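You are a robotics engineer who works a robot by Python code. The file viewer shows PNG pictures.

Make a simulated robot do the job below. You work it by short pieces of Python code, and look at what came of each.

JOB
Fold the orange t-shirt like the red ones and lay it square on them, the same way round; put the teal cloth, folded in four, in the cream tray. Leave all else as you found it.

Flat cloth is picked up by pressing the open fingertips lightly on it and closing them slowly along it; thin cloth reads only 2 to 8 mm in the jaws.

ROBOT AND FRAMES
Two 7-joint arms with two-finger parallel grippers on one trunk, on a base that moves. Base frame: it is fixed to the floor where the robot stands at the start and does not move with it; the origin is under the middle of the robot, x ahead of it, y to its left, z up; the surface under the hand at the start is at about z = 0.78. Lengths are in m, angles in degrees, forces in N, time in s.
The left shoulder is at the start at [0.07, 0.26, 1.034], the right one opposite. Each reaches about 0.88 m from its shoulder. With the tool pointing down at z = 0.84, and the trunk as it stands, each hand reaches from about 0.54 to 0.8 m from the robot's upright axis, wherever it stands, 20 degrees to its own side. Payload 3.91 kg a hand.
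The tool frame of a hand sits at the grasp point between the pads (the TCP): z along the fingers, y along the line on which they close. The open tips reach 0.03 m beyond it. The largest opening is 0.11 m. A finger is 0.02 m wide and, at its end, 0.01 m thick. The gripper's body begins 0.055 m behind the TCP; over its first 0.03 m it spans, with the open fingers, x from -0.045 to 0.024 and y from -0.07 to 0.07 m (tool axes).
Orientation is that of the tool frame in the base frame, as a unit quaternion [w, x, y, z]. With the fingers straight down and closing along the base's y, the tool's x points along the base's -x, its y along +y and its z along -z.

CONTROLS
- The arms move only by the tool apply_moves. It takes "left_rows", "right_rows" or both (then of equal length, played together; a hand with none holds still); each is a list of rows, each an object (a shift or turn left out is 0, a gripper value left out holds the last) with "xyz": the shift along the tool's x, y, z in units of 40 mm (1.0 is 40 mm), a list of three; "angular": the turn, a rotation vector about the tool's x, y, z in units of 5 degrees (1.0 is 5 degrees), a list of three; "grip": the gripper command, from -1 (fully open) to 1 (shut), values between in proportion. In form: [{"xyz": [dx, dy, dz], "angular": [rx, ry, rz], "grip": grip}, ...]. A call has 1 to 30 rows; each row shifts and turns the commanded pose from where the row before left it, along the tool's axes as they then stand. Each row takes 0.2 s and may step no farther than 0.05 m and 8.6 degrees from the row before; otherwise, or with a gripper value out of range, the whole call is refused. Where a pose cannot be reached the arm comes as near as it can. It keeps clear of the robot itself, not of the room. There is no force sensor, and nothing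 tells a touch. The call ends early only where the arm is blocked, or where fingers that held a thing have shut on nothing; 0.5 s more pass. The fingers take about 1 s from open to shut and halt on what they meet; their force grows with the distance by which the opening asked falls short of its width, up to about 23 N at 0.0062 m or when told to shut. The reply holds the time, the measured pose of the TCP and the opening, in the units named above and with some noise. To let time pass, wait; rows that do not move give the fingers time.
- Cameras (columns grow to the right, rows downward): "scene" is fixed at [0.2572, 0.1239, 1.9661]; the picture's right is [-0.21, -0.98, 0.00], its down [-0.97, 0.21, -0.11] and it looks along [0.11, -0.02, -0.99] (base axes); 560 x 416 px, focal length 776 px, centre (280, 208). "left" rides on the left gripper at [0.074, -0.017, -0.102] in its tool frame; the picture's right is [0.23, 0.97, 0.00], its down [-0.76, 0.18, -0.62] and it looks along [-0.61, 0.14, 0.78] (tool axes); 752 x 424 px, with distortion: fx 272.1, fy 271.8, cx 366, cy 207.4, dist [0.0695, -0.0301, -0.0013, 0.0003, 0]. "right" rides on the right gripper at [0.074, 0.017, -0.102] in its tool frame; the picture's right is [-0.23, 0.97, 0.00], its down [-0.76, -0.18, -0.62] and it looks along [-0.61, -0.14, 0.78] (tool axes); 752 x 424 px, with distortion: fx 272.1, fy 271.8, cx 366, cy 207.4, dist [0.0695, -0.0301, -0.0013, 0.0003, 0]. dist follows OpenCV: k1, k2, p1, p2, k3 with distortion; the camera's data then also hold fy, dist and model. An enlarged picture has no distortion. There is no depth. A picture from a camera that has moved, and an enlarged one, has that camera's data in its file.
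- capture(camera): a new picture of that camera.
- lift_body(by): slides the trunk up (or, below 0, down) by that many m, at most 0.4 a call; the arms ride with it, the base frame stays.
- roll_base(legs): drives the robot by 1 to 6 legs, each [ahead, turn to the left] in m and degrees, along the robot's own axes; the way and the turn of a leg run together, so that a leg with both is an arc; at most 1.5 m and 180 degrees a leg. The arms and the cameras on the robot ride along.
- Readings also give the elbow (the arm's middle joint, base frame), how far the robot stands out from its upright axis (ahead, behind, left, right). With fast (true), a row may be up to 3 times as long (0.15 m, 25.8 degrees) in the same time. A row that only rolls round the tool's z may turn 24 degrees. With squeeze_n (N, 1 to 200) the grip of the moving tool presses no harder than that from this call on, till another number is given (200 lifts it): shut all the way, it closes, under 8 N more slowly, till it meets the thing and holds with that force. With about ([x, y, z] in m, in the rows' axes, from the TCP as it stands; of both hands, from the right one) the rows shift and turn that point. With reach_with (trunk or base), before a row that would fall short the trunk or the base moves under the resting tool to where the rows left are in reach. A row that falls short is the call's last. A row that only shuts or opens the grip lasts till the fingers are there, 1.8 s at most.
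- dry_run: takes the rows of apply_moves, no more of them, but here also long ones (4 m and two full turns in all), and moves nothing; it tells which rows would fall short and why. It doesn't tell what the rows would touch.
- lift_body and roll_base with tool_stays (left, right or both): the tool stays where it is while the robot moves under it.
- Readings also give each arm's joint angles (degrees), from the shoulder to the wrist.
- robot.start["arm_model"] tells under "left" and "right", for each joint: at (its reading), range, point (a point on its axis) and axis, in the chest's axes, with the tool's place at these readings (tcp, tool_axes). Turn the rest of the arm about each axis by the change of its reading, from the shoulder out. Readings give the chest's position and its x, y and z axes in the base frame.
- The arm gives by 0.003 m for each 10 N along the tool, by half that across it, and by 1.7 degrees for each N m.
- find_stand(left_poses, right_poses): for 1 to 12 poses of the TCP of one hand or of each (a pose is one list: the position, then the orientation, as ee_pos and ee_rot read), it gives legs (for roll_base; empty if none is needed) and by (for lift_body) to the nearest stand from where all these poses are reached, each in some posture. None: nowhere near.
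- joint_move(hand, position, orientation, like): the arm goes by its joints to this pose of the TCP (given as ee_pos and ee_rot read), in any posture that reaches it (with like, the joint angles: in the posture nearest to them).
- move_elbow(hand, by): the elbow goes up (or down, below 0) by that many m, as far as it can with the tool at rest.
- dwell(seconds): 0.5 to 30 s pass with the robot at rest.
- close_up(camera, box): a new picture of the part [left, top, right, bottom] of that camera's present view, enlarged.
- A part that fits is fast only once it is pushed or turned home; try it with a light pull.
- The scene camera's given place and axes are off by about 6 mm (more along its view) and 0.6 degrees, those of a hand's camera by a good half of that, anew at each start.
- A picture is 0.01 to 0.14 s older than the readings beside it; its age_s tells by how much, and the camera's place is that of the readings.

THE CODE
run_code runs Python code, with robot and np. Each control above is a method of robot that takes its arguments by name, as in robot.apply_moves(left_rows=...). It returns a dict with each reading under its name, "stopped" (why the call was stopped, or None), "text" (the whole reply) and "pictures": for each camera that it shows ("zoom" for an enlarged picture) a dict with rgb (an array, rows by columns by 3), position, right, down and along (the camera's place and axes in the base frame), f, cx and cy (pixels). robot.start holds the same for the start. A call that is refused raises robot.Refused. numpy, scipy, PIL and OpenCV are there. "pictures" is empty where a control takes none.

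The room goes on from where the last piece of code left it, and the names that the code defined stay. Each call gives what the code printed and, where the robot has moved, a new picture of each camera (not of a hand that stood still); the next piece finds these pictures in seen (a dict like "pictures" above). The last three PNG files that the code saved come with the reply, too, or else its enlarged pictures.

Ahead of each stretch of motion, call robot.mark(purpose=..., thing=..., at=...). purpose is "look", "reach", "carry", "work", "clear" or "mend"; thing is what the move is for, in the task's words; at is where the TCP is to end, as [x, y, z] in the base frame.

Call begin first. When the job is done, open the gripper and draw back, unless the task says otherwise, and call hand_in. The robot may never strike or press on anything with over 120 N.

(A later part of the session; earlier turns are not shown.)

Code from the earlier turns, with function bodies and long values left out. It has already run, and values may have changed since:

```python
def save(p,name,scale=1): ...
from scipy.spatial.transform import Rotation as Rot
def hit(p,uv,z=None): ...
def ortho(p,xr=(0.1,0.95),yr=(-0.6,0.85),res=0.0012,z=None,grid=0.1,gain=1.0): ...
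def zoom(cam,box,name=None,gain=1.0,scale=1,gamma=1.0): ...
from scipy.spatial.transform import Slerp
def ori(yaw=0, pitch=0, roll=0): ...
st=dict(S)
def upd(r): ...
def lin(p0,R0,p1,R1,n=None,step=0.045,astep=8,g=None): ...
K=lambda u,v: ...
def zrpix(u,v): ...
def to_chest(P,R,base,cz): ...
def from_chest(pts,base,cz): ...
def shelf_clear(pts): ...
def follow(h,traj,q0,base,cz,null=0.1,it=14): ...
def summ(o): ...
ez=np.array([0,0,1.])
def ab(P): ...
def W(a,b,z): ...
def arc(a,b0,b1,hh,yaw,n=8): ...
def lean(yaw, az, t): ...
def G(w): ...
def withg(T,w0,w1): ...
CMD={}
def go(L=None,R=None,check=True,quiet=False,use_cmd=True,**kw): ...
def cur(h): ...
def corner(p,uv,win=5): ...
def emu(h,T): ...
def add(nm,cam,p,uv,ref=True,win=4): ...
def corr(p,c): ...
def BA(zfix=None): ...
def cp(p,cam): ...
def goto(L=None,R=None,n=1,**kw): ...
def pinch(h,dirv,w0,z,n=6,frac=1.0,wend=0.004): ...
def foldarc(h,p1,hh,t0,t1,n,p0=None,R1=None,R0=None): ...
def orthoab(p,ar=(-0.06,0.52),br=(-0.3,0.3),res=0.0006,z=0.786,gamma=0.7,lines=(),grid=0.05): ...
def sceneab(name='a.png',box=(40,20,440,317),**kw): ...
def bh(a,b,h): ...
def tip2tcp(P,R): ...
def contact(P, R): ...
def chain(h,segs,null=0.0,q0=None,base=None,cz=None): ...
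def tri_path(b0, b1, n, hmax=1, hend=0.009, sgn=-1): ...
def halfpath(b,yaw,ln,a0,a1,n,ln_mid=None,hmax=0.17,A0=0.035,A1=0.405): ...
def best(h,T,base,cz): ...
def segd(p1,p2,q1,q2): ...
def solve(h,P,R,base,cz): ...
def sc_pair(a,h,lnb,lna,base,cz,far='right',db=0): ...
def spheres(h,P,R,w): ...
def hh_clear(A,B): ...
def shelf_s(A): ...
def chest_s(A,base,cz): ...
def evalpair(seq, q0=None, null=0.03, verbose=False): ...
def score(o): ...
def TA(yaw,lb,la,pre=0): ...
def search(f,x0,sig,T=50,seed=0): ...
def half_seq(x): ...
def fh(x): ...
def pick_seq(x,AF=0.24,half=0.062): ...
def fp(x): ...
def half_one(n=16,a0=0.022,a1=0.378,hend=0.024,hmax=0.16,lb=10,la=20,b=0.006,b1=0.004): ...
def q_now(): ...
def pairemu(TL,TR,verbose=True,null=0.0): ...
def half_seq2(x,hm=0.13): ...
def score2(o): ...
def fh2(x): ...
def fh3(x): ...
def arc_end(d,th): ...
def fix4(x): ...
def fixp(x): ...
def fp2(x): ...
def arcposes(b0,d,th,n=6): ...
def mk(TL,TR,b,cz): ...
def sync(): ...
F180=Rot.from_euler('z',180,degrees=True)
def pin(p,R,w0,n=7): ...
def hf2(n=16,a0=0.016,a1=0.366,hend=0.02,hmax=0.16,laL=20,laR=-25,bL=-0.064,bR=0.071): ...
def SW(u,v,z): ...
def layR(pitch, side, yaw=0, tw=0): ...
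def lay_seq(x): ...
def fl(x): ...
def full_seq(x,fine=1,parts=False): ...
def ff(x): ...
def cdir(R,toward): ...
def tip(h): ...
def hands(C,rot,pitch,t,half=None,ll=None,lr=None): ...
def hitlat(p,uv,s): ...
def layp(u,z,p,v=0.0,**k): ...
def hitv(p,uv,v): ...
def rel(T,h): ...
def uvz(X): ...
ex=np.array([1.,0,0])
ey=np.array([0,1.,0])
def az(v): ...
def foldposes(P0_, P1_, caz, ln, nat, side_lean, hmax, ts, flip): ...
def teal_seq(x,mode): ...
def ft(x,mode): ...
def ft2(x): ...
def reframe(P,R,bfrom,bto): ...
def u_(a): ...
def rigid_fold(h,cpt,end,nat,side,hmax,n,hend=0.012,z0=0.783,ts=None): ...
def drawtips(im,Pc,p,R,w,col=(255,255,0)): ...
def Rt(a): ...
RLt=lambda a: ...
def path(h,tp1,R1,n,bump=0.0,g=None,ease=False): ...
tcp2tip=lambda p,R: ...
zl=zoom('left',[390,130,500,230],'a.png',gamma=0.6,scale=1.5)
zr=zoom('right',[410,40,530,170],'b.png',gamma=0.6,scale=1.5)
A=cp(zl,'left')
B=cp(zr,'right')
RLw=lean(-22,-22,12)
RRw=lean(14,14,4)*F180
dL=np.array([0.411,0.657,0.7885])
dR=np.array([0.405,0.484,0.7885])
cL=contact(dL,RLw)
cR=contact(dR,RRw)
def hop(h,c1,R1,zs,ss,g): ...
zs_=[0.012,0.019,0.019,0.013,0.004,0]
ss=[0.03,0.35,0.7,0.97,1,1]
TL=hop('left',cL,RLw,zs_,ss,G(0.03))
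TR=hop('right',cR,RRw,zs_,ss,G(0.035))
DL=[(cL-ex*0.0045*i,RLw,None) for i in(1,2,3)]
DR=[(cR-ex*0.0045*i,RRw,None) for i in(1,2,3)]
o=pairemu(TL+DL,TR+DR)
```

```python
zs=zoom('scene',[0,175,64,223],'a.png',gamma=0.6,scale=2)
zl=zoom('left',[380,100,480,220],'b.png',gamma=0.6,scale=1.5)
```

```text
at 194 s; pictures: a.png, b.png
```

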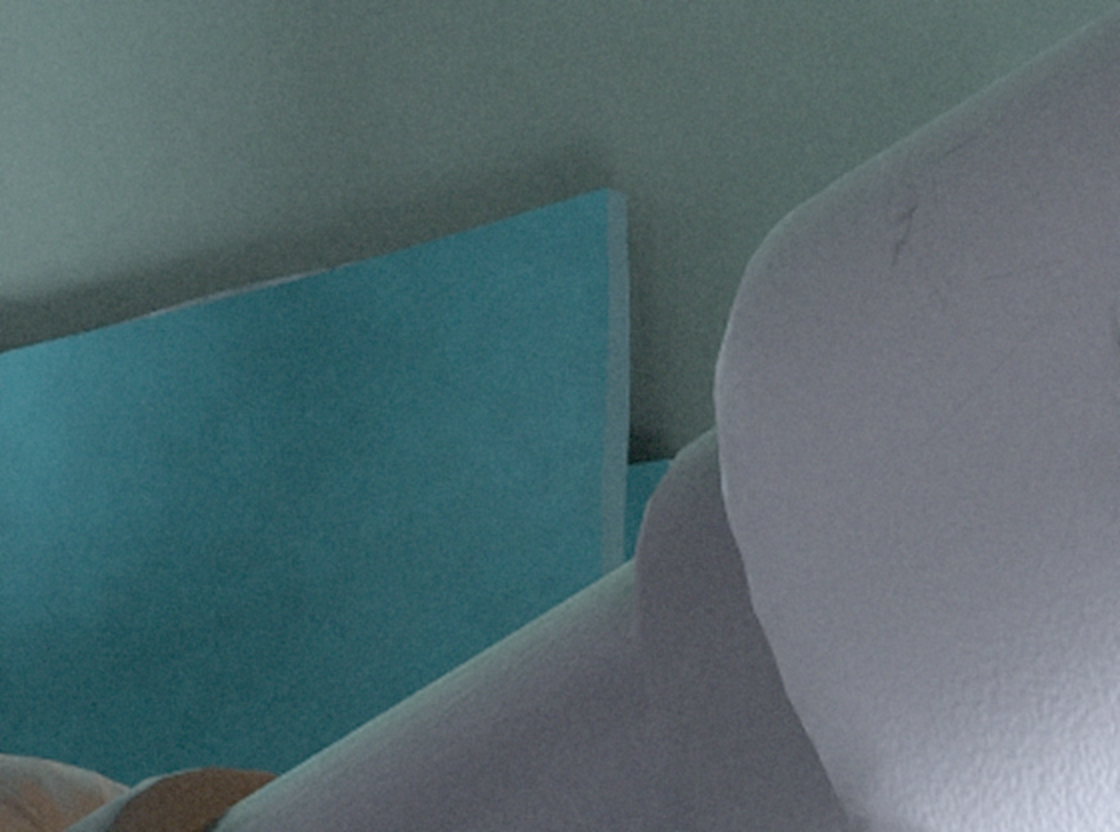

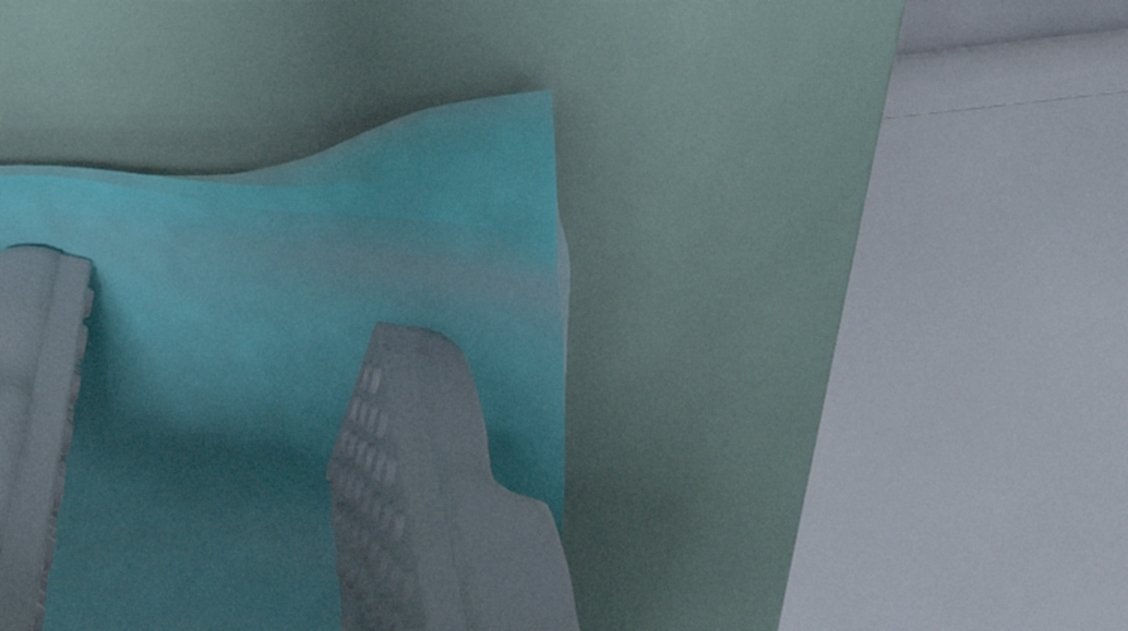

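```python
S=cp(zs,'scene')
print('top',hit(S,(608/2,188/2),0.789),'bottom edge',hit(S,(660/2,461/2),0.784))
```

```text
top [0.50550015 0.44437819 0.789     ] bottom edge [0.48148535 0.44539118 0.784     ]
at 194 s; pictures: none, as the robot has not moved
```

```python
pL,RL=cur('left');pR,RR=cur('right')
dd=[(-0.0,0.003),(-0.004,0.003),(-0.008,0.003),(-0.012,0.003)]
DL=[(pL+np.array([a,0,b]),RL,None) for a,b in dd];DR=[(pR+np.array([a,0,b]),RR,None) for a,b in dd]
robot.mark(purpose='mend',thing='teal cloth',at=[float(v) for v in DR[-1][0]])
r=go(DL,DR)
zs=zoom('scene',[0,180,64,228],'a.png',gamma=0.6,scale=2)
pl=robot.capture(camera='left')['pictures']['left'];pr=robot.capture(camera='right')['pictures']['right']
o1=ortho(cp(pl,'left'),(0.32,0.58),(0.38,0.76),0.0006,z=0.785,grid=0.05,gain=1.3)
o2=ortho(cp(pr,'right'),(0.32,0.58),(0.38,0.76),0.0006,z=0.785,grid=0.05,gain=1.3)
save(np.hstack([o1,o2]),'b.png')
```

```text
left pos [0.3881 0.6546 0.8228] err mm [ 0.2 -1.4  0.1] deg 0.1 w 0.0294
right pos [0.3859 0.4848 0.821 ] err mm [-0.3 -0.9 -1.1] deg 0.2 w 0.0349
   left q [119.1, 15.9, -106.5, 96.8, -67.6, 20.4, 123.9] elb [0.136, 0.808, 1.103]
   right q [125.7, 9.1, -108.5, 108.8, -68.4, 25.7, 23.2] elb [0.416, 0.248, 1.143]
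   base [-0.0606, 0.3237, 28.1] chest [-0.0588, 0.3241, 0.9304] t 195.1
at 195 s; pictures: scene, right, left, a.png, b.png
```

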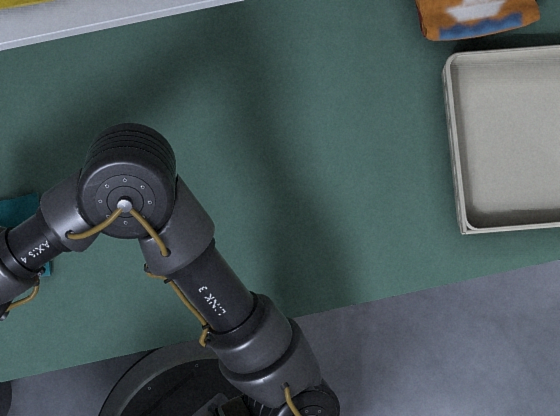

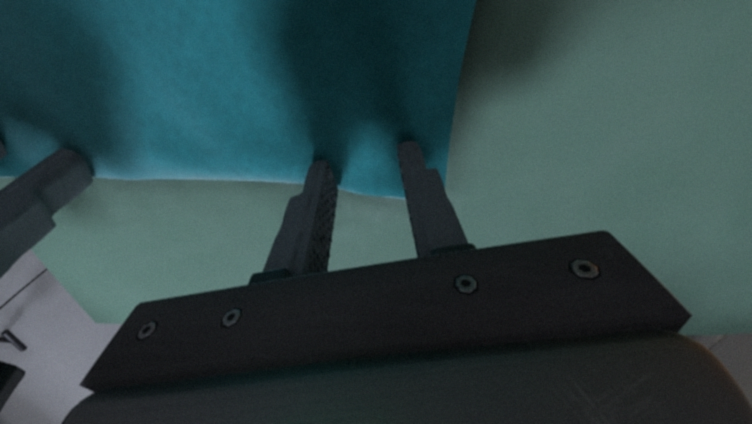

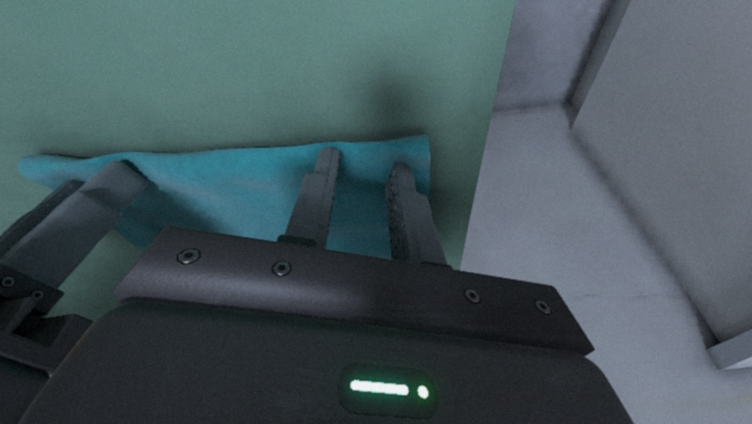

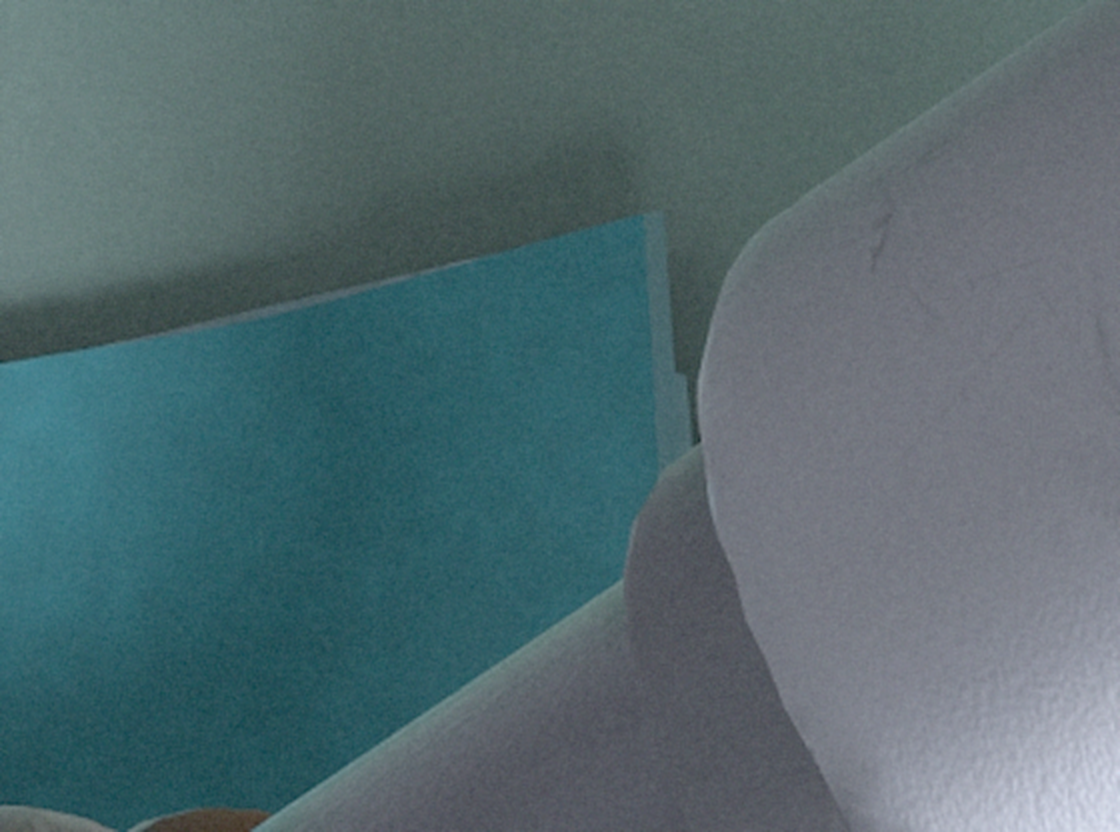

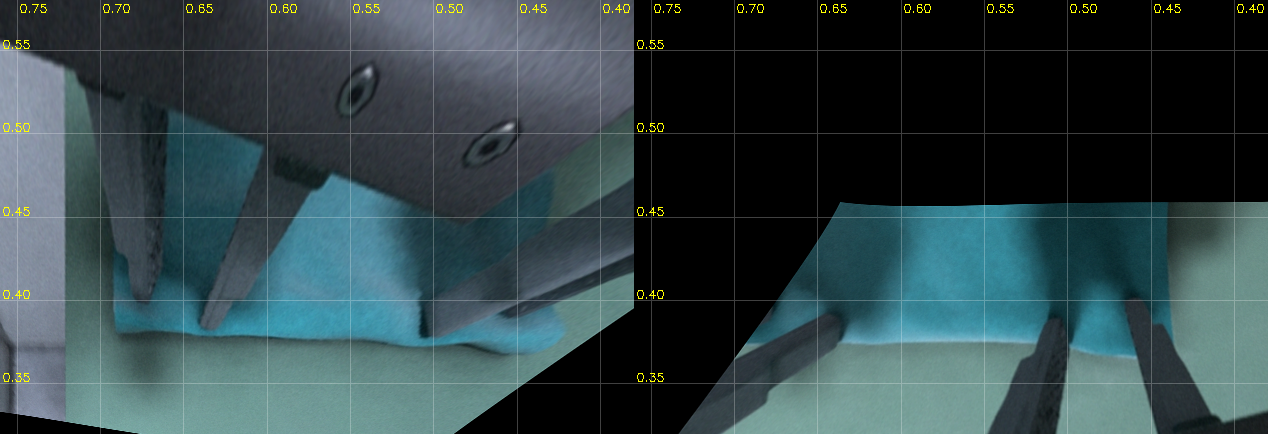

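```python
CAMOFF={'left':([0.074,-0.017,-0.102],[0.23,0.97,0],[-0.76,0.18,-0.62],[-0.61,0.14,0.78]),'right':([0.074,0.017,-0.102],[-0.23,0.97,0],[-0.76,-0.18,-0.62],[-0.61,-0.14,0.78])}
def simcam(h,p,R,pts):
    o,r_,d_,a_=CAMOFF[h];o=p+R.apply(o);r_,d_,a_=[R.apply(v) for v in(r_,d_,a_)]
    q=np.array(pts)-o;return np.stack([366+272*(q@r_)/(q@a_),207+272*(q@d_)/(q@a_)],-1).round()
pts=[(0.38,0.69,0.785),(0.505,0.69,0.785),(0.37,0.565,0.79),(0.50,0.565,0.79),(0.367,0.44,0.785),(0.49,0.44,0.785)]
def Rpin(theta,yaw=0): return lean(yaw,yaw-90,theta)*F180
print(Rpin(6).as_matrix().round(2))
Rq=Rpin(6);pq=tip2tcp(np.array([0.443,0.680,0.785]),Rq)
for tp,R in[((0.30,0.80,0.90),lean(-45,-45,22)),((0.26,0.78,0.90),lean(-40,-40,22)),((0.24,0.74,0.89),lean(-30,-30,20)),((0.28,0.82,0.90),lean(-45,-45,28))]:
    p=tip2tcp(np.array(tp),R);print(tp,simcam('left',p,R,pts).tolist())
    pL,RL=cur('left');pR,RR=cur('right')
    o=pairemu(lin(pL,RL,p,R,n=5),lin(pR,RR,pq,Rq,n=5),verbose=False);print(o[-1].round(3))
```

```text
[[ 1.    0.    0.  ]
 [ 0.   -0.99 -0.1 ]
 [-0.    0.1  -0.99]]
(0.3, 0.8, 0.9) [[332.0, 154.0], [384.0, 204.0], [257.0, 181.0], [319.0, 221.0], [207.0, 197.0], [267.0, 228.0]]
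min: err 0.038 margin 0 shelf 0.111 chest 0.153 hh 0.030
[ 0.    13.279  0.277  0.284  0.038  0.     0.163  0.155  0.122]
(0.26, 0.78, 0.9) [[354.0, 167.0], [393.0, 214.0], [274.0, 186.0], [326.0, 226.0], [217.0, 198.0], [272.0, 230.0]]
min: err 0.038 margin 0 shelf 0.111 chest 0.153 hh 0.030
[ 0.    12.21   0.318  0.269  0.038  0.     0.163  0.155  0.154]
(0.24, 0.74, 0.89) [[368.0, 180.0], [391.0, 228.0], [275.0, 190.0], [318.0, 234.0], [202.0, 196.0], [255.0, 234.0]]
min: err 0.038 margin 0 shelf 0.111 chest 0.153 hh 0.025
[ 0.    12.341  0.347  0.22   0.038  0.     0.163  0.155  0.155]
(0.28, 0.82, 0.9) [[333.0, 152.0], [382.0, 195.0], [263.0, 173.0], [322.0, 208.0], [217.0, 185.0], [274.0, 212.0]]
min: err 0.038 margin 0 shelf 0.111 chest 0.153 hh 0.037
[ 0.    15.031  0.306  0.308  0.038  0.     0.163  0.155  0.152]
at 195 s; pictures: none, as the robot has not moved
```

```python
def Rp(theta,pitch=0,flip=True,yaw=0):
    # theta>0: +y finger lower; pitch>0: fingers lean to +x about the closing axis
    return Rot.from_euler('z',yaw,degrees=True)*Rot.from_rotvec(ex*np.radians(-theta))*ori(0,pitch,0)*(F180 if flip else Rot.identity())
print(Rp(6).as_matrix().round(2))
RLo=lean(-45,-45,28);pLo=tip2tcp(np.array([0.28,0.82,0.90]),RLo)
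sync();b0=tuple(st['robot x, y, heading']);cz0=st['chest position'][2]
def seq2(pitch,flip,roll=-35):
    S=[((0.443,0.680,0.80),6),((0.443,0.662,0.785),11),((0.44,0.62,0.84),-3),((0.436,0.56,0.86),-17),((0.43,0.50,0.81),roll),((0.435,0.55,0.785),11)]
    return [(tip2tcp(np.array(p),Rp(t,pitch,flip)),Rp(t,pitch,flip),None) for p,t in S]
pR,RR=cur('right');pL,RL=cur('left')
for flip in(True,False):
    for pitch in(-20,-10,0,10,20,30):
        T=seq2(pitch,flip)
        pre=lin(pR,RR,T[0][0],T[0][1],n=6)
        o,q=evalpair(mk(lin(pL,RL,pLo,RLo,n=4),pre+T,b0,cz0),q0=q_now(),null=0.05)
        print(flip,pitch,'err',o[6:,4].round(3),'m',o[6:,5].round(),'sh %.3f ch %.3f'%(o[:,6].min(),o[:,7].min()))
T=seq2(0,True);o,q=evalpair(mk(lin(pL,RL,pLo,RLo,n=4),lin(pR,RR,T[0][0],T[0][1],n=6)+T,b0,cz0),q0=q_now(),null=0.0,verbose=True)
print([j['range'] for j in robot.start['arm_model']['right']['joints']] if 'joints' in robot.start['arm_model']['right'] else robot.start['arm_model']['right'])
```

```text
[[ 1.    0.   -0.  ]
 [ 0.   -0.99 -0.1 ]
 [-0.    0.1  -0.99]]
True -20 err [0.04  0.049 0.    0.    0.    0.   ] m [ 0.  0.  8. 30. 38.  3.] sh 0.082 ch 0.170
True -10 err [0.035 0.043 0.    0.    0.    0.   ] m [ 0.  0. 10. 31. 30.  9.] sh 0.077 ch 0.158
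True 0 err [0.039 0.046 0.    0.    0.    0.   ] m [ 0.  0. 10. 26. 23. 10.] sh 0.067 ch 0.151
True 10 err [0.039 0.043 0.    0.    0.    0.   ] m [ 0.  0.  4. 11. 18.  3.] sh 0.081 ch 0.158
True 20 err [0.035 0.04  0.    0.    0.    0.   ] m [ 0.  0.  4. 11. 13.  4.] sh 0.068 ch 0.158
True 30 err [0.037 0.041 0.    0.    0.    0.   ] m [0. 0. 3. 9. 9. 5.] sh 0.081 ch 0.153
False -20 err [0.049 0.053 0.    0.056 0.134 0.006] m [0. 0. 1. 0. 0. 0.] sh 0.057 ch 0.181
False -10 err [0.035 0.043 0.    0.    0.    0.   ] m [ 0.  0. 10. 21. 18.  7.] sh 0.070 ch 0.164
False 0 err [0.039 0.046 0.    0.    0.    0.   ] m [ 0.  0.  9. 23. 23.  9.] sh 0.067 ch 0.148
False 10 err [0.045 0.047 0.    0.    0.    0.   ] m [ 0.  0.  7. 16. 18.  7.] sh 0.074 ch 0.146
False 20 err [0.035 0.04  0.    0.    0.    0.   ] m [ 0.  0.  6. 13. 13.  7.] sh 0.067 ch 0.149
False 30 err [0.041 0.046 0.    0.    0.    0.   ] m [ 0.  0.  4. 10.  9.  6.] sh 0.082 ch 0.138
L e0.000 m 18 sh0.242 ch0.254 | R e0.000 m 15 sh0.107 ch0.194 | hh 0.054 [ 122   26 -106  102  -66   22  115] [ 125    4 -110   99  -69   29   20]
L e0.000 m 18 sh0.265 ch0.275 | R e0.000 m 13 sh0.124 ch0.185 | hh 0.097 [ 125   36 -106  104  -66   26  104] [ 124   -2 -113   88  -71   33   17]
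L e0.000 m 18 sh0.291 ch0.294 | R e0.000 m 12 sh0.148 ch0.178 | hh 0.138 [ 128   43 -107  103  -66   31   91] [ 123   -9 -116   75  -72   39   12]
L e0.000 m 15 sh0.306 ch0.309 | R e0.000 m  6 sh0.168 ch0.167 | hh 0.173 [ 132   49 -110   99  -69   39   76] [ 122  -17 -124   59  -74   47    6]
L e0.000 m 15 sh0.306 ch0.309 | R e0.019 m  0 sh0.160 ch0.152 | hh 0.159 [ 132   49 -110   99  -69   39   76] [ 125  -23 -139   55  -57   63   16]
L e0.000 m 15 sh0.306 ch0.309 | R e0.039 m  0 sh0.151 ch0.151 | hh 0.151 [ 132   49 -110   99  -69   39   76] [ 126  -23 -147   56  -34   65   34]
L e0.000 m 15 sh0.306 ch0.309 | R e0.039 m  0 sh0.151 ch0.151 | hh 0.151 [ 132   49 -110   99  -69   39   76] [ 126  -23 -147   56  -34   65   34]
L e0.000 m 15 sh0.306 ch0.309 | R e0.046 m  0 sh0.164 ch0.153 | hh 0.156 [ 132   49 -110   99  -69   39   76] [ 125  -23 -147   59  -39   65   31]
L e0.000 m 15 sh0.306 ch0.309 | R e0.000 m  9 sh0.123 ch0.154 | hh 0.196 [ 132   49 -110   99  -69   39   76] [ 133  -14 -138   70  -40   56   31]
L e0.000 m 15 sh0.306 ch0.309 | R e0.000 m 20 sh0.119 ch0.185 | hh 0.262 [ 132   49 -110   99  -69   39   76] [ 137    8 -127   96  -38   35   36]
L e0.000 m 15 sh0.306 ch0.309 | R e0.000 m 20 sh0.072 ch0.229 | hh 0.342 [ 132   49 -110   99  -69   39   76] [ 132   29 -127  121  -28    6   33]
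L e0.000 m 15 sh0.306 ch0.309 | R e0.000 m  7 sh0.167 ch0.157 | hh 0.223 [ 132   49 -110   99  -69   39   76] [ 131  -15 -140   77  -50   56   25]
{'at': [150.08, -3.83, -133.92, 102.71, -29.42, 49.38, -159.97], 'range': [[-66.0, 170.0], [-23.0, 147.0], [-147.0, 147.0], [2.0, 144.0], [-84.0, 84.0], [-115.0, 115.0], [-172.0, 172.0]], 'point': [[0.0698, -0.188, 0.0001], [0.0698, -0.2603, 0.0], [0.1263, -0.2527, 0.0982], [0.276, -0.2128, 0.3153], [0.4003, -0.0466, 0.2069], [0.4556, -0.0266, 0.1564], [0.4556, -0.0267, 0.1014]], 'axis': [[0.0, -1.0, -0.0002], [0.8668, 0.0001, -0.4987], [0.4976, 0.0667, 0.8648], [-0.6474, 0.6921, 0.3191], [0.6124, 0.2232, 0.7584], [-0.3411, 0.94, -0.0013], [-0.0005, -0.0015, -1.0]], 'slides': [False, False, False, False, False, False, False], 'tcp': [0.4555, -0.0269, -0.0336], 'tool_axes': [[-1.0, 0.0016, 0.0005], [0.0016, 1.0, -0.0015], [-0.0005, -0.0015, -1.0]]}
at 195 s; pictures: none, as the robot has not moved
```

```python
RRo=lean(50,50,22)*F180;pRo=tip2tcp(np.array([0.36,0.30,0.88]),RRo)
print(simcam('right',pRo,RRo,pts).tolist())
for roll in(-20,-28,-35):
  for pitch in(-15,0,12,24):
        T=seq2(pitch,False,roll)[:-1]
        pre=lin(pL,RL,T[0][0],T[0][1],n=4)
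        o,q=evalpair(mk(pre+T,lin(pR,RR,pRo,RRo,n=4),b0,cz0),q0=q_now(),null=0.0)
        print(roll,pitch,'err',o[4:,0].round(3),'m',o[4:,1].round(),'sh %.3f ch %.3f hh %.3f'%(o[:,2].min(),o[:,3].min(),o[:,8].min()),o[-1,4:8].round(3),q['left'].round())
```

```text
[[-46.0, -225.0], [-7.0, -489.0], [104.0, -84.0], [176.0, -307.0], [247.0, 36.0], [333.0, -128.0]]
-20 -15 err [0.037 0.025 0.024 0.061 0.097] m [0. 0. 0. 0. 0.] sh 0.111 ch 0.123 hh 0.086 [0.018 0.    0.206 0.11 ] [ 139.  -23. -147.   78.  -26.   66.  172.]
-20 0 err [0.    0.    0.    0.003 0.025] m [6. 8. 1. 0. 0.] sh 0.121 ch 0.133 hh 0.064 [0.018 0.    0.206 0.11 ] [ 126.  -23. -112.   70.  -84.   33.  146.]
-20 12 err [0. 0. 0. 0. 0.] m [15. 17.  9.  1.  1.] sh 0.158 ch 0.145 hh 0.046 [0.018 0.    0.206 0.11 ] [ 126.  -21. -107.   78.  -83.   20.  154.]
-20 24 err [0. 0. 0. 0. 0.] m [21. 24. 14.  6.  5.] sh 0.203 ch 0.156 hh 0.055 [0.018 0.    0.206 0.11 ] [ 126.  -16. -104.   93.  -79.    6.  165.]
-28 -15 err [0.037 0.025 0.024 0.061 0.128] m [0. 0. 0. 0. 0.] sh 0.111 ch 0.123 hh 0.086 [0.018 0.    0.206 0.11 ] [ 141.  -23. -147.   80.  -31.   63.  170.]
-28 0 err [0.    0.    0.    0.003 0.049] m [6. 8. 1. 0. 0.] sh 0.121 ch 0.133 hh 0.056 [0.018 0.    0.206 0.11 ] [ 128.  -23. -113.   76.  -84.   30.  150.]
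-28 12 err [0.    0.    0.    0.    0.018] m [15. 17.  9.  1.  0.] sh 0.158 ch 0.137 hh 0.039 [0.018 0.    0.206 0.11 ] [ 127.  -23. -109.   81.  -84.   19.  155.]
-28 24 err [0. 0. 0. 0. 0.] m [21. 24. 14.  6.  1.] sh 0.203 ch 0.139 hh 0.030 [0.018 0.    0.206 0.11 ] [ 128.  -22. -106.   90.  -83.    6.  164.]
-35 -15 err [0.037 0.025 0.024 0.061 0.155] m [0. 0. 0. 0. 0.] sh 0.111 ch 0.121 hh 0.077 [0.018 0.    0.206 0.11 ] [ 142.  -23. -147.   83.  -32.   60.  172.]
-35 0 err [0.    0.    0.    0.003 0.071] m [6. 8. 1. 0. 0.] sh 0.121 ch 0.133 hh 0.056 [0.018 0.    0.206 0.11 ] [ 129.  -23. -114.   80.  -84.   27.  152.]
-35 12 err [0.    0.    0.    0.    0.042] m [15. 17.  9.  1.  0.] sh 0.158 ch 0.134 hh 0.044 [0.018 0.    0.206 0.11 ] [ 129.  -23. -110.   85.  -84.   17.  157.]
-35 24 err [0.    0.    0.    0.    0.019] m [21. 24. 14.  6.  0.] sh 0.203 ch 0.134 hh 0.026 [0.018 0.    0.206 0.11 ] [ 129.  -23. -108.   92.  -84.    5.  163.]
at 195 s; pictures: none, as the robot has not moved
```

```python
def turnpose(p,R,a,b=None):
    b=b0 if b is None else b;Rz=Rot.from_euler('z',a,degrees=True);c=np.array([b[0],b[1],0]);return c+Rz.apply(p-c),Rz*R
for da in(12,16,20):
  b1=(b0[0],b0[1],b0[2]+da)
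  p1,R1=turnpose(pR+ez*0.04,RR,da);p2,R2=turnpose(pL+ez*0.04,RL,da)
  RLo=lean(-35,-35,26);pLo=tip2tcp(np.array([0.25,0.81,0.88]),RLo)
  for pitch in(-10,0,10):
        T=seq2(pitch,True,-35)
        pre=lin(p1,R1,T[0][0],T[0][1],n=5)
        o,q=evalpair(mk(lin(p2,R2,pLo,RLo,n=3),pre+T,b1,cz0),q0=q_now(),null=0.0)
        print(da,pitch,'err',o[5:,4].round(3),'m',o[5:,5].round(),'sh %.3f ch %.3f hh %.3f'%(o[:,6].min(),o[:,7].min(),o[:,8].min()),o[-1,:4].round(3))
print(simcam('left',pLo,RLo,pts).tolist())
print({k:v for k,v in st.items() if 'stand' in k or 'out' in k})
```

```text
12 -10 err [0.004 0.02  0.    0.    0.    0.   ] m [ 0.  0.  0.  7. 19.  0.] sh 0.051 ch 0.186 hh 0.065 [ 0.    21.247  0.35   0.278]
12 0 err [0. 0. 0. 0. 0. 0.] m [ 7.  2.  0.  7. 12.  0.] sh 0.044 ch 0.182 hh 0.061 [ 0.    21.247  0.35   0.278]
12 10 err [0. 0. 0. 0. 0. 0.] m [ 6.  4.  5. 10.  6.  0.] sh 0.045 ch 0.177 hh 0.058 [ 0.    21.247  0.35   0.278]
16 -10 err [0. 0. 0. 0. 0. 0.] m [ 6.  0.  0.  7. 15.  0.] sh 0.045 ch 0.196 hh 0.062 [ 0.    22.849  0.35   0.263]
16 0 err [0. 0. 0. 0. 0. 0.] m [ 6.  4.  4. 10.  8.  0.] sh 0.031 ch 0.191 hh 0.058 [ 0.    22.849  0.35   0.263]
16 10 err [0. 0. 0. 0. 0. 0.] m [ 5.  3.  7. 11.  2.  2.] sh 0.035 ch 0.179 hh 0.055 [ 0.    22.849  0.35   0.263]
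20 -10 err [0. 0. 0. 0. 0. 0.] m [ 5.  4.  3.  9. 12.  0.] sh 0.036 ch 0.200 hh 0.058 [ 0.    24.188  0.35   0.249]
20 0 err [0. 0. 0. 0. 0. 0.] m [ 5.  3.  6. 12.  4.  0.] sh 0.021 ch 0.198 hh 0.055 [ 0.    24.188  0.35   0.249]
20 10 err [0.    0.    0.    0.    0.003 0.   ] m [ 5.  3.  7. 11.  0.  0.] sh 0.025 ch 0.176 hh 0.052 [ 0.    24.188  0.35   0.249]
[[326.0, 176.0], [365.0, 217.0], [246.0, 187.0], [300.0, 223.0], [188.0, 193.0], [245.0, 223.0]]
{'stands out': [0.6, 0.28, 0.4, 0.36], "right joints allow a turn about the tool's z of": [150.0, -200.0], "left joints allow a turn about the tool's z of": [310.0, -50.0]}
at 195 s; pictures: none, as the robot has not moved
```

```python
def arcbase(b,d,a):
    th=np.radians(b[2]);al=np.radians(a);ch=d*(np.sin(al/2)/(al/2) if abs(al)>1e-6 else 1)
    return (b[0]+ch*np.cos(th+al/2),b[1]+ch*np.sin(th+al/2),b[2]+a)
def ride(p,R,b,b1):
    Rz=Rot.from_euler('z',b1[2]-b[2],degrees=True);return np.array([b1[0],b1[1],0])+Rz.apply(p-np.array([b[0],b[1],0])),Rz*R
for d,da in((0,-20),(0,-28),(-0.05,-20),(-0.05,-28),(-0.05,-34),(-0.09,-26)):
  b1=arcbase(b0,d,da)
  p1,R1=ride(pR+ez*0.05,RR,b0,b1);p2,R2=ride(pL+ez*0.05,RL,b0,b1)
  qq=evalpair([((pL+ez*0.05,RL),(pR+ez*0.05,RR),b0,cz0)],q0=q_now(),null=0)[1]
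  for pitch in(0,10):
        T=seq2(pitch,False,-35)
        pre=lin(p2,R2,T[0][0],T[0][1],n=5)
        o,q=evalpair(mk(pre+T,[(p1,R1,None)],b1,cz0),q0=qq,null=0.0)
        print(d,da,pitch,'err',o[5:,0].round(3),'m',o[5:,1].round(),'sh %.3f ch %.3f hh %.3f'%(o[:,2].min(),o[:,3].min(),o[:,8].min()),p1.round(3),p2.round(3))
```

```text
0 -20 0 err [0. 0. 0. 0. 0. 0.] m [ 3.  7.  0.  0.  0. 10.] sh 0.119 ch 0.149 hh -0.063 [0.415 0.324 0.872] [0.474 0.483 0.873]
0 -20 10 err [0. 0. 0. 0. 0. 0.] m [ 8. 12.  2.  0.  0.  4.] sh 0.132 ch 0.155 hh -0.062 [0.415 0.324 0.872] [0.474 0.483 0.873]
0 -28 0 err [0. 0. 0. 0. 0. 0.] m [0. 4. 0. 0. 0. 6.] sh 0.115 ch 0.165 hh -0.015 [0.41  0.258 0.872] [0.491 0.407 0.873]
0 -28 10 err [0.    0.    0.    0.    0.037 0.   ] m [4. 8. 0. 0. 0. 0.] sh 0.121 ch 0.163 hh 0.004 [0.41  0.258 0.872] [0.491 0.407 0.873]
-0.05 -20 0 err [0. 0. 0. 0. 0. 0.] m [ 3.  6.  0.  0.  0. 20.] sh 0.119 ch 0.152 hh -0.019 [0.367 0.308 0.872] [0.427 0.468 0.873]
-0.05 -20 10 err [0. 0. 0. 0. 0. 0.] m [ 9. 13.  3.  0.  0. 13.] sh 0.151 ch 0.161 hh -0.051 [0.367 0.308 0.872] [0.427 0.468 0.873]
-0.05 -28 0 err [0. 0. 0. 0. 0. 0.] m [ 1.  4.  0.  0.  0. 14.] sh 0.119 ch 0.169 hh 0.018 [0.362 0.246 0.872] [0.443 0.395 0.873]
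-0.05 -28 10 err [0. 0. 0. 0. 0. 0.] m [ 5. 10.  0.  0.  0.  8.] sh 0.148 ch 0.172 hh 0.001 [0.362 0.246 0.872] [0.443 0.395 0.873]
-0.05 -34 0 err [0. 0. 0. 0. 0. 0.] m [ 0.  4.  0.  0.  0. 12.] sh 0.119 ch 0.178 hh 0.059 [0.352 0.2   0.872] [0.449 0.34  0.873]
-0.05 -34 10 err [0.    0.    0.    0.    0.054 0.   ] m [1. 6. 0. 0. 0. 6.] sh 0.143 ch 0.193 hh 0.040 [0.352 0.2   0.872] [0.449 0.34  0.873]
-0.09 -26 0 err [0. 0. 0. 0. 0. 0.] m [ 2.  5.  0.  0.  0. 21.] sh 0.119 ch 0.170 hh 0.036 [0.326 0.251 0.872] [0.402 0.403 0.873]
-0.09 -26 10 err [0. 0. 0. 0. 0. 0.] m [ 8. 11.  1.  0.  0. 16.] sh 0.151 ch 0.174 hh 0.015 [0.326 0.251 0.872] [0.402 0.403 0.873]
at 195 s; pictures: none, as the robot has not moved
```

```python
b1=arcbase(b0,-0.05,-22)
p1,R1=ride(pR+ez*0.05,RR,b0,b1);p2,R2=ride(pL+ez*0.05,RL,b0,b1)
qq=evalpair([((pL+ez*0.05,RL),(pR+ez*0.05,RR),b0,cz0)],q0=q_now(),null=0)[1]
T=seq2(10,False,-30);o,q=evalpair(mk(lin(p2,R2,T[0][0],T[0][1],n=5)+T,[(p1-ey*0.08,R1,None)],b1,cz0),q0=qq,null=0.03,verbose=True)
```

```text
L e0.000 m 13 sh0.157 ch0.237 | R e0.000 m 13 sh0.192 ch0.212 | hh 0.143 [ 123   21 -107   96  -71   25  127] [ 133   20 -110  114  -71   31   16]
L e0.000 m 12 sh0.162 ch0.252 | R e0.000 m 13 sh0.192 ch0.211 | hh 0.186 [ 123   26 -108   97  -72   24  131] [ 133   20 -110  114  -71   31   16]
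L e0.000 m 12 sh0.168 ch0.267 | R e0.000 m 14 sh0.192 ch0.211 | hh 0.230 [ 123   31 -110   97  -72   23  134] [ 134   20 -110  114  -70   32   17]
L e0.000 m 11 sh0.174 ch0.280 | R e0.000 m 14 sh0.192 ch0.211 | hh 0.276 [ 123   36 -112   96  -73   22  136] [ 134   20 -111  114  -70   32   17]
L e0.000 m 10 sh0.179 ch0.292 | R e0.000 m 14 sh0.192 ch0.210 | hh 0.322 [ 122   40 -114   93  -74   21  138] [ 134   20 -111  114  -70   32   17]
L e0.000 m 10 sh0.179 ch0.292 | R e0.000 m 15 sh0.192 ch0.210 | hh 0.322 [ 122   40 -114   93  -74   21  138] [ 134   20 -111  114  -69   32   17]
L e0.000 m 13 sh0.192 ch0.301 | R e0.000 m 15 sh0.192 ch0.210 | hh 0.315 [ 119   42 -112   95  -71   22  140] [ 134   20 -112  114  -69   32   17]
L e0.000 m  4 sh0.154 ch0.252 | R e0.000 m 15 sh0.192 ch0.210 | hh 0.242 [ 127   28 -113   95  -80   22  147] [ 134   20 -112  114  -69   32   17]
L e0.000 m  1 sh0.151 ch0.198 | R e0.000 m 15 sh0.192 ch0.210 | hh 0.152 [ 132   11 -119   93  -83   24  154] [ 135   20 -112  114  -69   32   17]
L e0.000 m  1 sh0.201 ch0.170 | R e0.000 m 15 sh0.192 ch0.210 | hh 0.049 [ 128   -7 -124   90  -83   24  163] [ 135   20 -112  114  -69   32   17]
L e0.000 m 12 sh0.197 ch0.268 | R e0.000 m 15 sh0.192 ch0.209 | hh 0.205 [ 122   31 -114  102  -62   20  160] [ 135   20 -112  114  -69   32   17]
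at 195 s; pictures: none, as the robot has not moved
```

```python
def tryL(d,da,dz,pitch,roll=-32,verbose=False,null=0.02):
    b1=arcbase(b0,d,da);cz=cz0+dz
    p1,R1=ride(pR+ez*0.04,RR,b0,b1);p2,R2=ride(pL+ez*0.04,RL,b0,b1);p1=p1+ez*dz;p2=p2+ez*dz
    T=seq2(pitch,False,roll)
    o,q=evalpair(mk(lin(p2,R2,T[0][0],T[0][1],n=5)+T,[(p1-ey*0.08,R1,None)],b1,cz),q0=qq,null=null,verbose=verbose)
    return o
for dz in(0.05,0.10):
  for d,da in((0,-14),(0,-22),(-0.06,-14),(-0.06,-22)):
    for pitch in(0,8):
        o=tryL(d,da,dz,pitch)
        print(dz,d,da,pitch,'err',o[5:,0].max().round(3),'m',o[5:,1].round(),'sh %.3f ch %.3f hh %.3f'%(o[:,2].min(),o[:,3].min(),o[:,8].min()))
```

```text
0.05 0 -14 0 err 0.0 m [10. 14.  5.  1.  0. 15.] sh 0.118 ch 0.154 hh -0.036
0.05 0 -14 8 err 0.0 m [14. 17.  7.  1.  1. 10.] sh 0.124 ch 0.161 hh -0.040
0.05 0 -22 0 err 0.0 m [ 9. 12.  4.  1.  0. 10.] sh 0.101 ch 0.175 hh 0.024
0.05 0 -22 8 err 0.019 m [11. 15.  5.  1.  0.  7.] sh 0.106 ch 0.175 hh 0.029
0.05 -0.06 -14 0 err 0.008 m [ 9. 12.  4.  0.  0. 20.] sh 0.119 ch 0.164 hh 0.017
0.05 -0.06 -14 8 err 0.0 m [14. 16.  7.  1.  0. 21.] sh 0.144 ch 0.169 hh -0.003
0.05 -0.06 -22 0 err 0.0 m [ 8. 12.  3.  1.  0. 20.] sh 0.119 ch 0.180 hh 0.060
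0.05 -0.06 -22 8 err 0.0 m [12. 15.  5.  1.  0. 15.] sh 0.144 ch 0.184 hh 0.048
0.1 0 -14 0 err 0.0 m [13. 16.  7.  1.  0. 16.] sh 0.099 ch 0.172 hh -0.022
0.1 0 -14 8 err 0.0 m [16. 20.  9.  1.  0. 11.] sh 0.105 ch 0.177 hh -0.024
0.1 0 -22 0 err 0.0 m [12. 15.  5.  1.  0. 12.] sh 0.079 ch 0.192 hh 0.031
0.1 0 -22 8 err 0.146 m [14. 18.  7.  0.  0.  3.] sh 0.085 ch 0.224 hh 0.019
0.1 -0.06 -14 0 err 0.005 m [12. 15.  6.  1.  0. 22.] sh 0.119 ch 0.179 hh 0.017
0.1 -0.06 -14 8 err 0.0 m [17. 19.  9.  1.  0. 22.] sh 0.144 ch 0.186 hh 0.007
0.1 -0.06 -22 0 err 0.0 m [12. 15.  5.  1.  0. 21.] sh 0.119 ch 0.197 hh 0.065
0.1 -0.06 -22 8 err 0.0 m [15. 18.  7.  1.  0. 16.] sh 0.127 ch 0.201 hh 0.055
at 195 s; pictures: none, as the robot has not moved
```

```python
def seq2(pitch,flip,roll=-35):
    S=[((0.443,0.680,0.80),6),((0.443,0.662,0.785),11),((0.44,0.62,0.835),4),((0.436,0.56,0.85),roll*0.4),((0.43,0.50,0.81),roll),((0.43,0.44,0.81),roll*0.5),((0.435,0.55,0.785),11)]
    return [(tip2tcp(np.array(p),Rp(t,pitch,flip)),Rp(t,pitch,flip),None) for p,t in S]
for dz in(0.0,0.06):
  for d,da in((0,-16),(-0.05,-16),(-0.05,-22)):
    for pitch,roll in((4,-15),(8,-20)):
        o=tryL(d,da,dz,pitch,roll)
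        print(dz,d,da,pitch,roll,'err',o[5:,0].max().round(3),'m',o[5:,1].round(),'sh %.3f ch %.3f hh %.3f'%(o[:,2].min(),o[:,3].min(),o[:,8].min()))
o=tryL(-0.05,-20,0.06,6,-18,verbose=True)
```

```text
0.0 0 -16 4 -15 err 0.0 m [ 9. 12.  7.  3.  3.  4. 12.] sh 0.132 ch 0.178 hh -0.015
0.0 0 -16 8 -20 err 0.0 m [10. 14.  8.  4.  1.  1.  9.] sh 0.144 ch 0.174 hh -0.022
0.0 -0.05 -16 4 -15 err 0.0 m [ 9. 12.  6.  2.  2.  5. 15.] sh 0.132 ch 0.180 hh 0.023
0.0 -0.05 -16 8 -20 err 0.0 m [10. 13.  8.  3.  1.  5. 17.] sh 0.146 ch 0.178 hh 0.012
0.0 -0.05 -22 4 -15 err 0.0 m [ 7. 11.  5.  1.  1.  5. 15.] sh 0.132 ch 0.192 hh 0.059
0.0 -0.05 -22 8 -20 err 0.0 m [ 9. 12.  6.  2.  1.  6. 15.] sh 0.146 ch 0.188 hh 0.050
0.06 0 -16 4 -15 err 0.0 m [12. 16. 10.  5.  4.  1. 12.] sh 0.112 ch 0.196 hh 0.002
0.06 0 -16 8 -20 err 0.003 m [14. 17. 11.  5.  1.  0. 10.] sh 0.114 ch 0.191 hh -0.007
0.06 -0.05 -16 4 -15 err 0.0 m [12. 15.  9.  4.  3.  6. 17.] sh 0.132 ch 0.200 hh 0.032
0.06 -0.05 -16 8 -20 err 0.0 m [14. 17. 10.  4.  1.  6. 18.] sh 0.146 ch 0.197 hh 0.017
0.06 -0.05 -22 4 -15 err 0.0 m [11. 14.  8.  3.  2.  6. 17.] sh 0.130 ch 0.211 hh 0.071
0.06 -0.05 -22 8 -20 err 0.0 m [12. 16.  9.  3.  1.  3. 15.] sh 0.133 ch 0.207 hh 0.060
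L e0.000 m 14 sh0.136 ch0.239 | R e0.000 m 13 sh0.172 ch0.212 | hh 0.141 [ 121   20 -107   96  -70   24  126] [ 132   21 -109  116  -71   30   18]
L e0.000 m 13 sh0.142 ch0.254 | R e0.000 m 13 sh0.172 ch0.211 | hh 0.182 [ 120   25 -109   96  -71   22  130] [ 132   21 -110  116  -71   30   18]
L e0.000 m 13 sh0.149 ch0.269 | R e0.000 m 14 sh0.172 ch0.211 | hh 0.224 [ 118   29 -111   95  -71   21  132] [ 132   21 -110  116  -70   30   18]
L e0.000 m 13 sh0.157 ch0.281 | R e0.000 m 14 sh0.172 ch0.211 | hh 0.268 [ 116   33 -113   92  -71   20  134] [ 133   20 -110  116  -70   30   18]
L e0.000 m 12 sh0.167 ch0.292 | R e0.000 m 14 sh0.172 ch0.211 | hh 0.313 [ 115   36 -115   89  -72   20  136] [ 133   20 -110  116  -70   30   18]
L e0.000 m 12 sh0.167 ch0.292 | R e0.000 m 14 sh0.172 ch0.210 | hh 0.313 [ 115   36 -115   89  -72   20  135] [ 133   20 -111  116  -70   30   18]
L e0.000 m 15 sh0.181 ch0.299 | R e0.000 m 15 sh0.172 ch0.210 | hh 0.310 [ 112   37 -112   89  -69   21  137] [ 133   20 -111  116  -69   30   18]
L e0.000 m  9 sh0.144 ch0.271 | R e0.000 m 15 sh0.172 ch0.210 | hh 0.245 [ 117   29 -111   92  -75   21  144] [ 133   20 -111  116  -69   30   18]
L e0.000 m  4 sh0.139 ch0.230 | R e0.000 m 15 sh0.172 ch0.210 | hh 0.160 [ 120   16 -112   92  -80   20  154] [ 133   20 -111  116  -69   30   18]
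L e0.000 m  1 sh0.176 ch0.205 | R e0.000 m 15 sh0.172 ch0.210 | hh 0.077 [ 118    0 -116   89  -83   18  162] [ 133   20 -111  116  -69   30   18]
L e0.000 m  6 sh0.170 ch0.205 | R e0.000 m 15 sh0.172 ch0.210 | hh 0.051 [ 117   -1 -111   87  -78   20  166] [ 133   20 -111  116  -69   30   18]
L e0.000 m 18 sh0.186 ch0.277 | R e0.000 m 15 sh0.172 ch0.210 | hh 0.201 [ 111   28 -109   97  -66   17  154] [ 133   20 -111  116  -69   30   18]
at 195 s; pictures: none, as the robot has not moved
```

```python
def seq3(pitch,roll=35):
    S=[((0.43,0.456,0.80),-6),((0.43,0.474,0.785),-11),((0.433,0.52,0.835),0),((0.437,0.58,0.85),roll*0.5),((0.442,0.64,0.81),roll),((0.442,0.68,0.84),roll*0.7),((0.437,0.58,0.82),0),((0.437,0.595,0.785),-14),((0.43,0.62,0.95),0)]
    return [(tip2tcp(np.array(p),Rp(t,pitch,False)),Rp(t,pitch,False),None) for p,t in S]
def tryL2(d,da,dz,pitch,verbose=False,null=0.02):
    b1=arcbase(b0,d,da);cz=cz0+dz
    p1,R1=ride(pR+ez*0.04,RR,b0,b1);p2,R2=ride(pL+ez*0.04,RL,b0,b1);p1=p1+ez*dz;p2=p2+ez*dz
    T=seq3(pitch)
    o,q=evalpair(mk(lin(p2,R2,T[0][0],T[0][1],n=3)+T,[(p1-ey*0.08,R1,None)],b1,cz),q0=qq,null=null,verbose=verbose)
    return o,p1,p2,b1
for dz in(0.0,0.06):
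  for d,da in((0,-16),(0,-22),(-0.04,-16),(-0.04,-22)):
    for pitch in(2,):
        o,p1,p2,b1=tryL2(d,da,dz,pitch)
        print(dz,d,da,pitch,'err',o[3:,0].max().round(3),'m',o[3:,1].round(),'sh %.3f ch %.3f hh %.3f'%(o[:,2].min(),o[:,3].min(),o[:,8].min()),p1.round(3),p2.round(3),np.round(b1,3))
zs=zoom('scene',[400,20,560,260],'a.png',gamma=0.9,scale=2)
```

```text
0.0 0 -16 2 err 0.0 m [ 5.  4.  7. 14. 22. 13.  7.  4.  1.] sh 0.093 ch 0.187 hh 0.005 [0.413 0.357 0.862] [0.462 0.52  0.863] [-0.059  0.324 12.059]
0.0 0 -22 2 err 0.0 m [ 0.  0.  7. 13. 21. 10.  6.  3.  1.] sh 0.093 ch 0.200 hh 0.053 [0.414 0.307 0.862] [0.48  0.465 0.863] [-0.059  0.324  6.059]
0.0 -0.04 -16 2 err 0.0 m [ 4.  4.  7. 12. 20. 12.  6.  3.  1.] sh 0.093 ch 0.185 hh 0.032 [0.376 0.343 0.862] [0.425 0.506 0.863] [-0.096  0.31  12.059]
0.0 -0.04 -22 2 err 0.0 m [ 4.  3.  6. 12. 20. 11.  5.  3.  1.] sh 0.093 ch 0.201 hh 0.072 [0.376 0.296 0.862] [0.442 0.453 0.863] [-0.097  0.312  6.059]
0.06 0 -16 2 err 0.0 m [ 3.  3.  9. 16. 25. 16.  8.  5.  1.] sh 0.093 ch 0.205 hh 0.023 [0.413 0.357 0.922] [0.462 0.52  0.923] [-0.059  0.324 12.059]
0.06 0 -22 2 err 0.043 m [ 0.  0.  1.  9. 19.  9.  3.  1.  1.] sh 0.093 ch 0.220 hh 0.065 [0.414 0.307 0.922] [0.48  0.465 0.923] [-0.059  0.324  6.059]
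0.06 -0.04 -16 2 err 0.0 m [ 7.  6.  9. 15. 23. 15.  8.  5.  1.] sh 0.093 ch 0.206 hh 0.046 [0.376 0.343 0.922] [0.425 0.506 0.923] [-0.096  0.31  12.059]
0.06 -0.04 -22 2 err 0.0 m [ 6.  5.  8. 15. 24. 14.  7.  4.  1.] sh 0.093 ch 0.218 hh 0.080 [0.376 0.296 0.922] [0.442 0.453 0.923] [-0.097  0.312  6.059]
at 195 s; pictures: a.png
```

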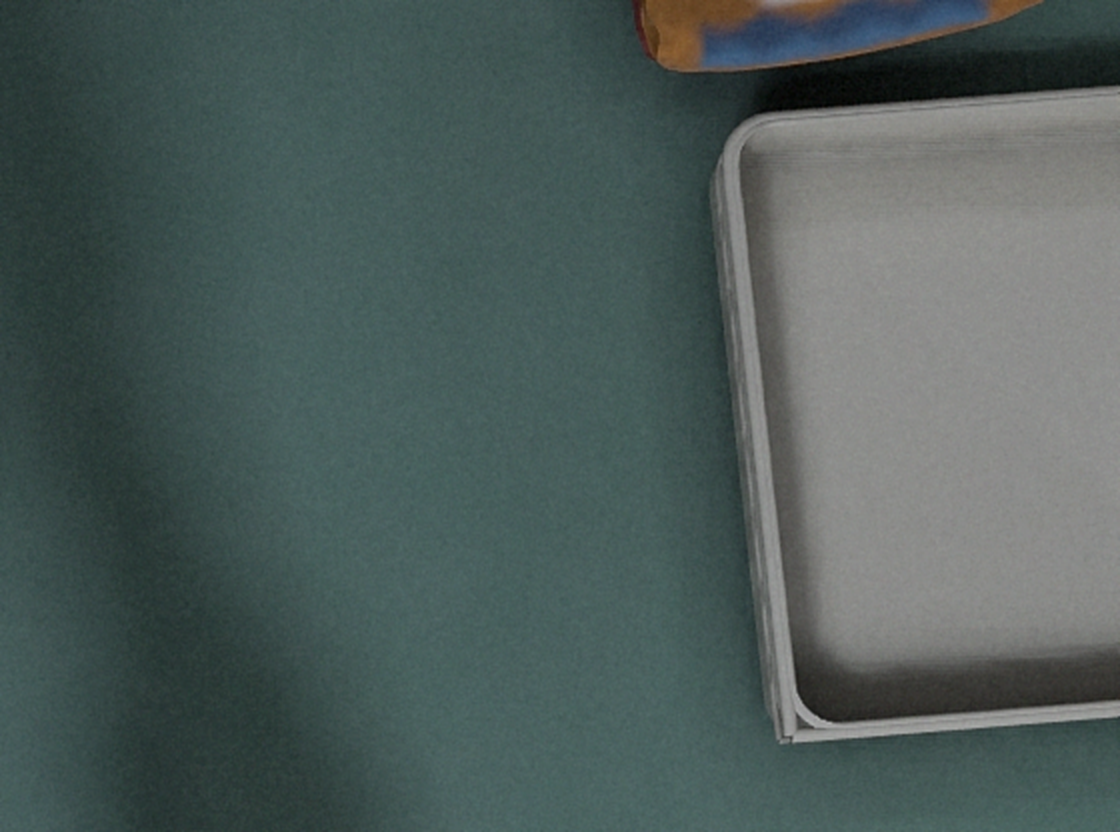

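```python
pL,RL=cur('left');pR,RR=cur('right')
dd=[(-0.003,0.0),(-0.006,0.0),(-0.006,0.008),(-0.002,0.03)]
DL=[(pL+np.array([a,0,b]),RL,None) for a,b in dd];DR=[(pR+np.array([a,0,b]),RR,None) for a,b in dd]
robot.mark(purpose='mend',thing='teal cloth',at=[float(v) for v in DR[-1][0]])
r=go(DL,DR,quiet=True)
robot.mark(purpose='reach',thing='teal cloth',at=[0.43,0.46,0.83])
r=upd(robot.lift_body(by=0.05));CMD.clear();print(r['stopped'],r['chest position'])
zs=zoom('scene',[0,180,64,228],'a.png',gamma=0.6,scale=2)
pl=robot.capture(camera='left')['pictures']['left'];pr=robot.capture(camera='right')['pictures']['right']
o1=ortho(cp(pl,'left'),(0.32,0.58),(0.38,0.76),0.0006,z=0.787,grid=0.05,gain=1.3)
o2=ortho(cp(pr,'right'),(0.32,0.58),(0.38,0.76),0.0006,z=0.787,grid=0.05,gain=1.3)
save(np.hstack([o1,o2]),'b.png')
```

```text
left pos [0.386  0.6549 0.8525] err mm [ 0.1 -1.1 -0.2] deg 0.1 w 0.0294
right pos [0.384  0.4851 0.8514] err mm [-0.2 -0.6 -0.7] deg 0.2 w 0.0349
None [-0.0586, 0.3243, 0.9793]
at 198 s; pictures: scene, right, left, a.png, b.png
```

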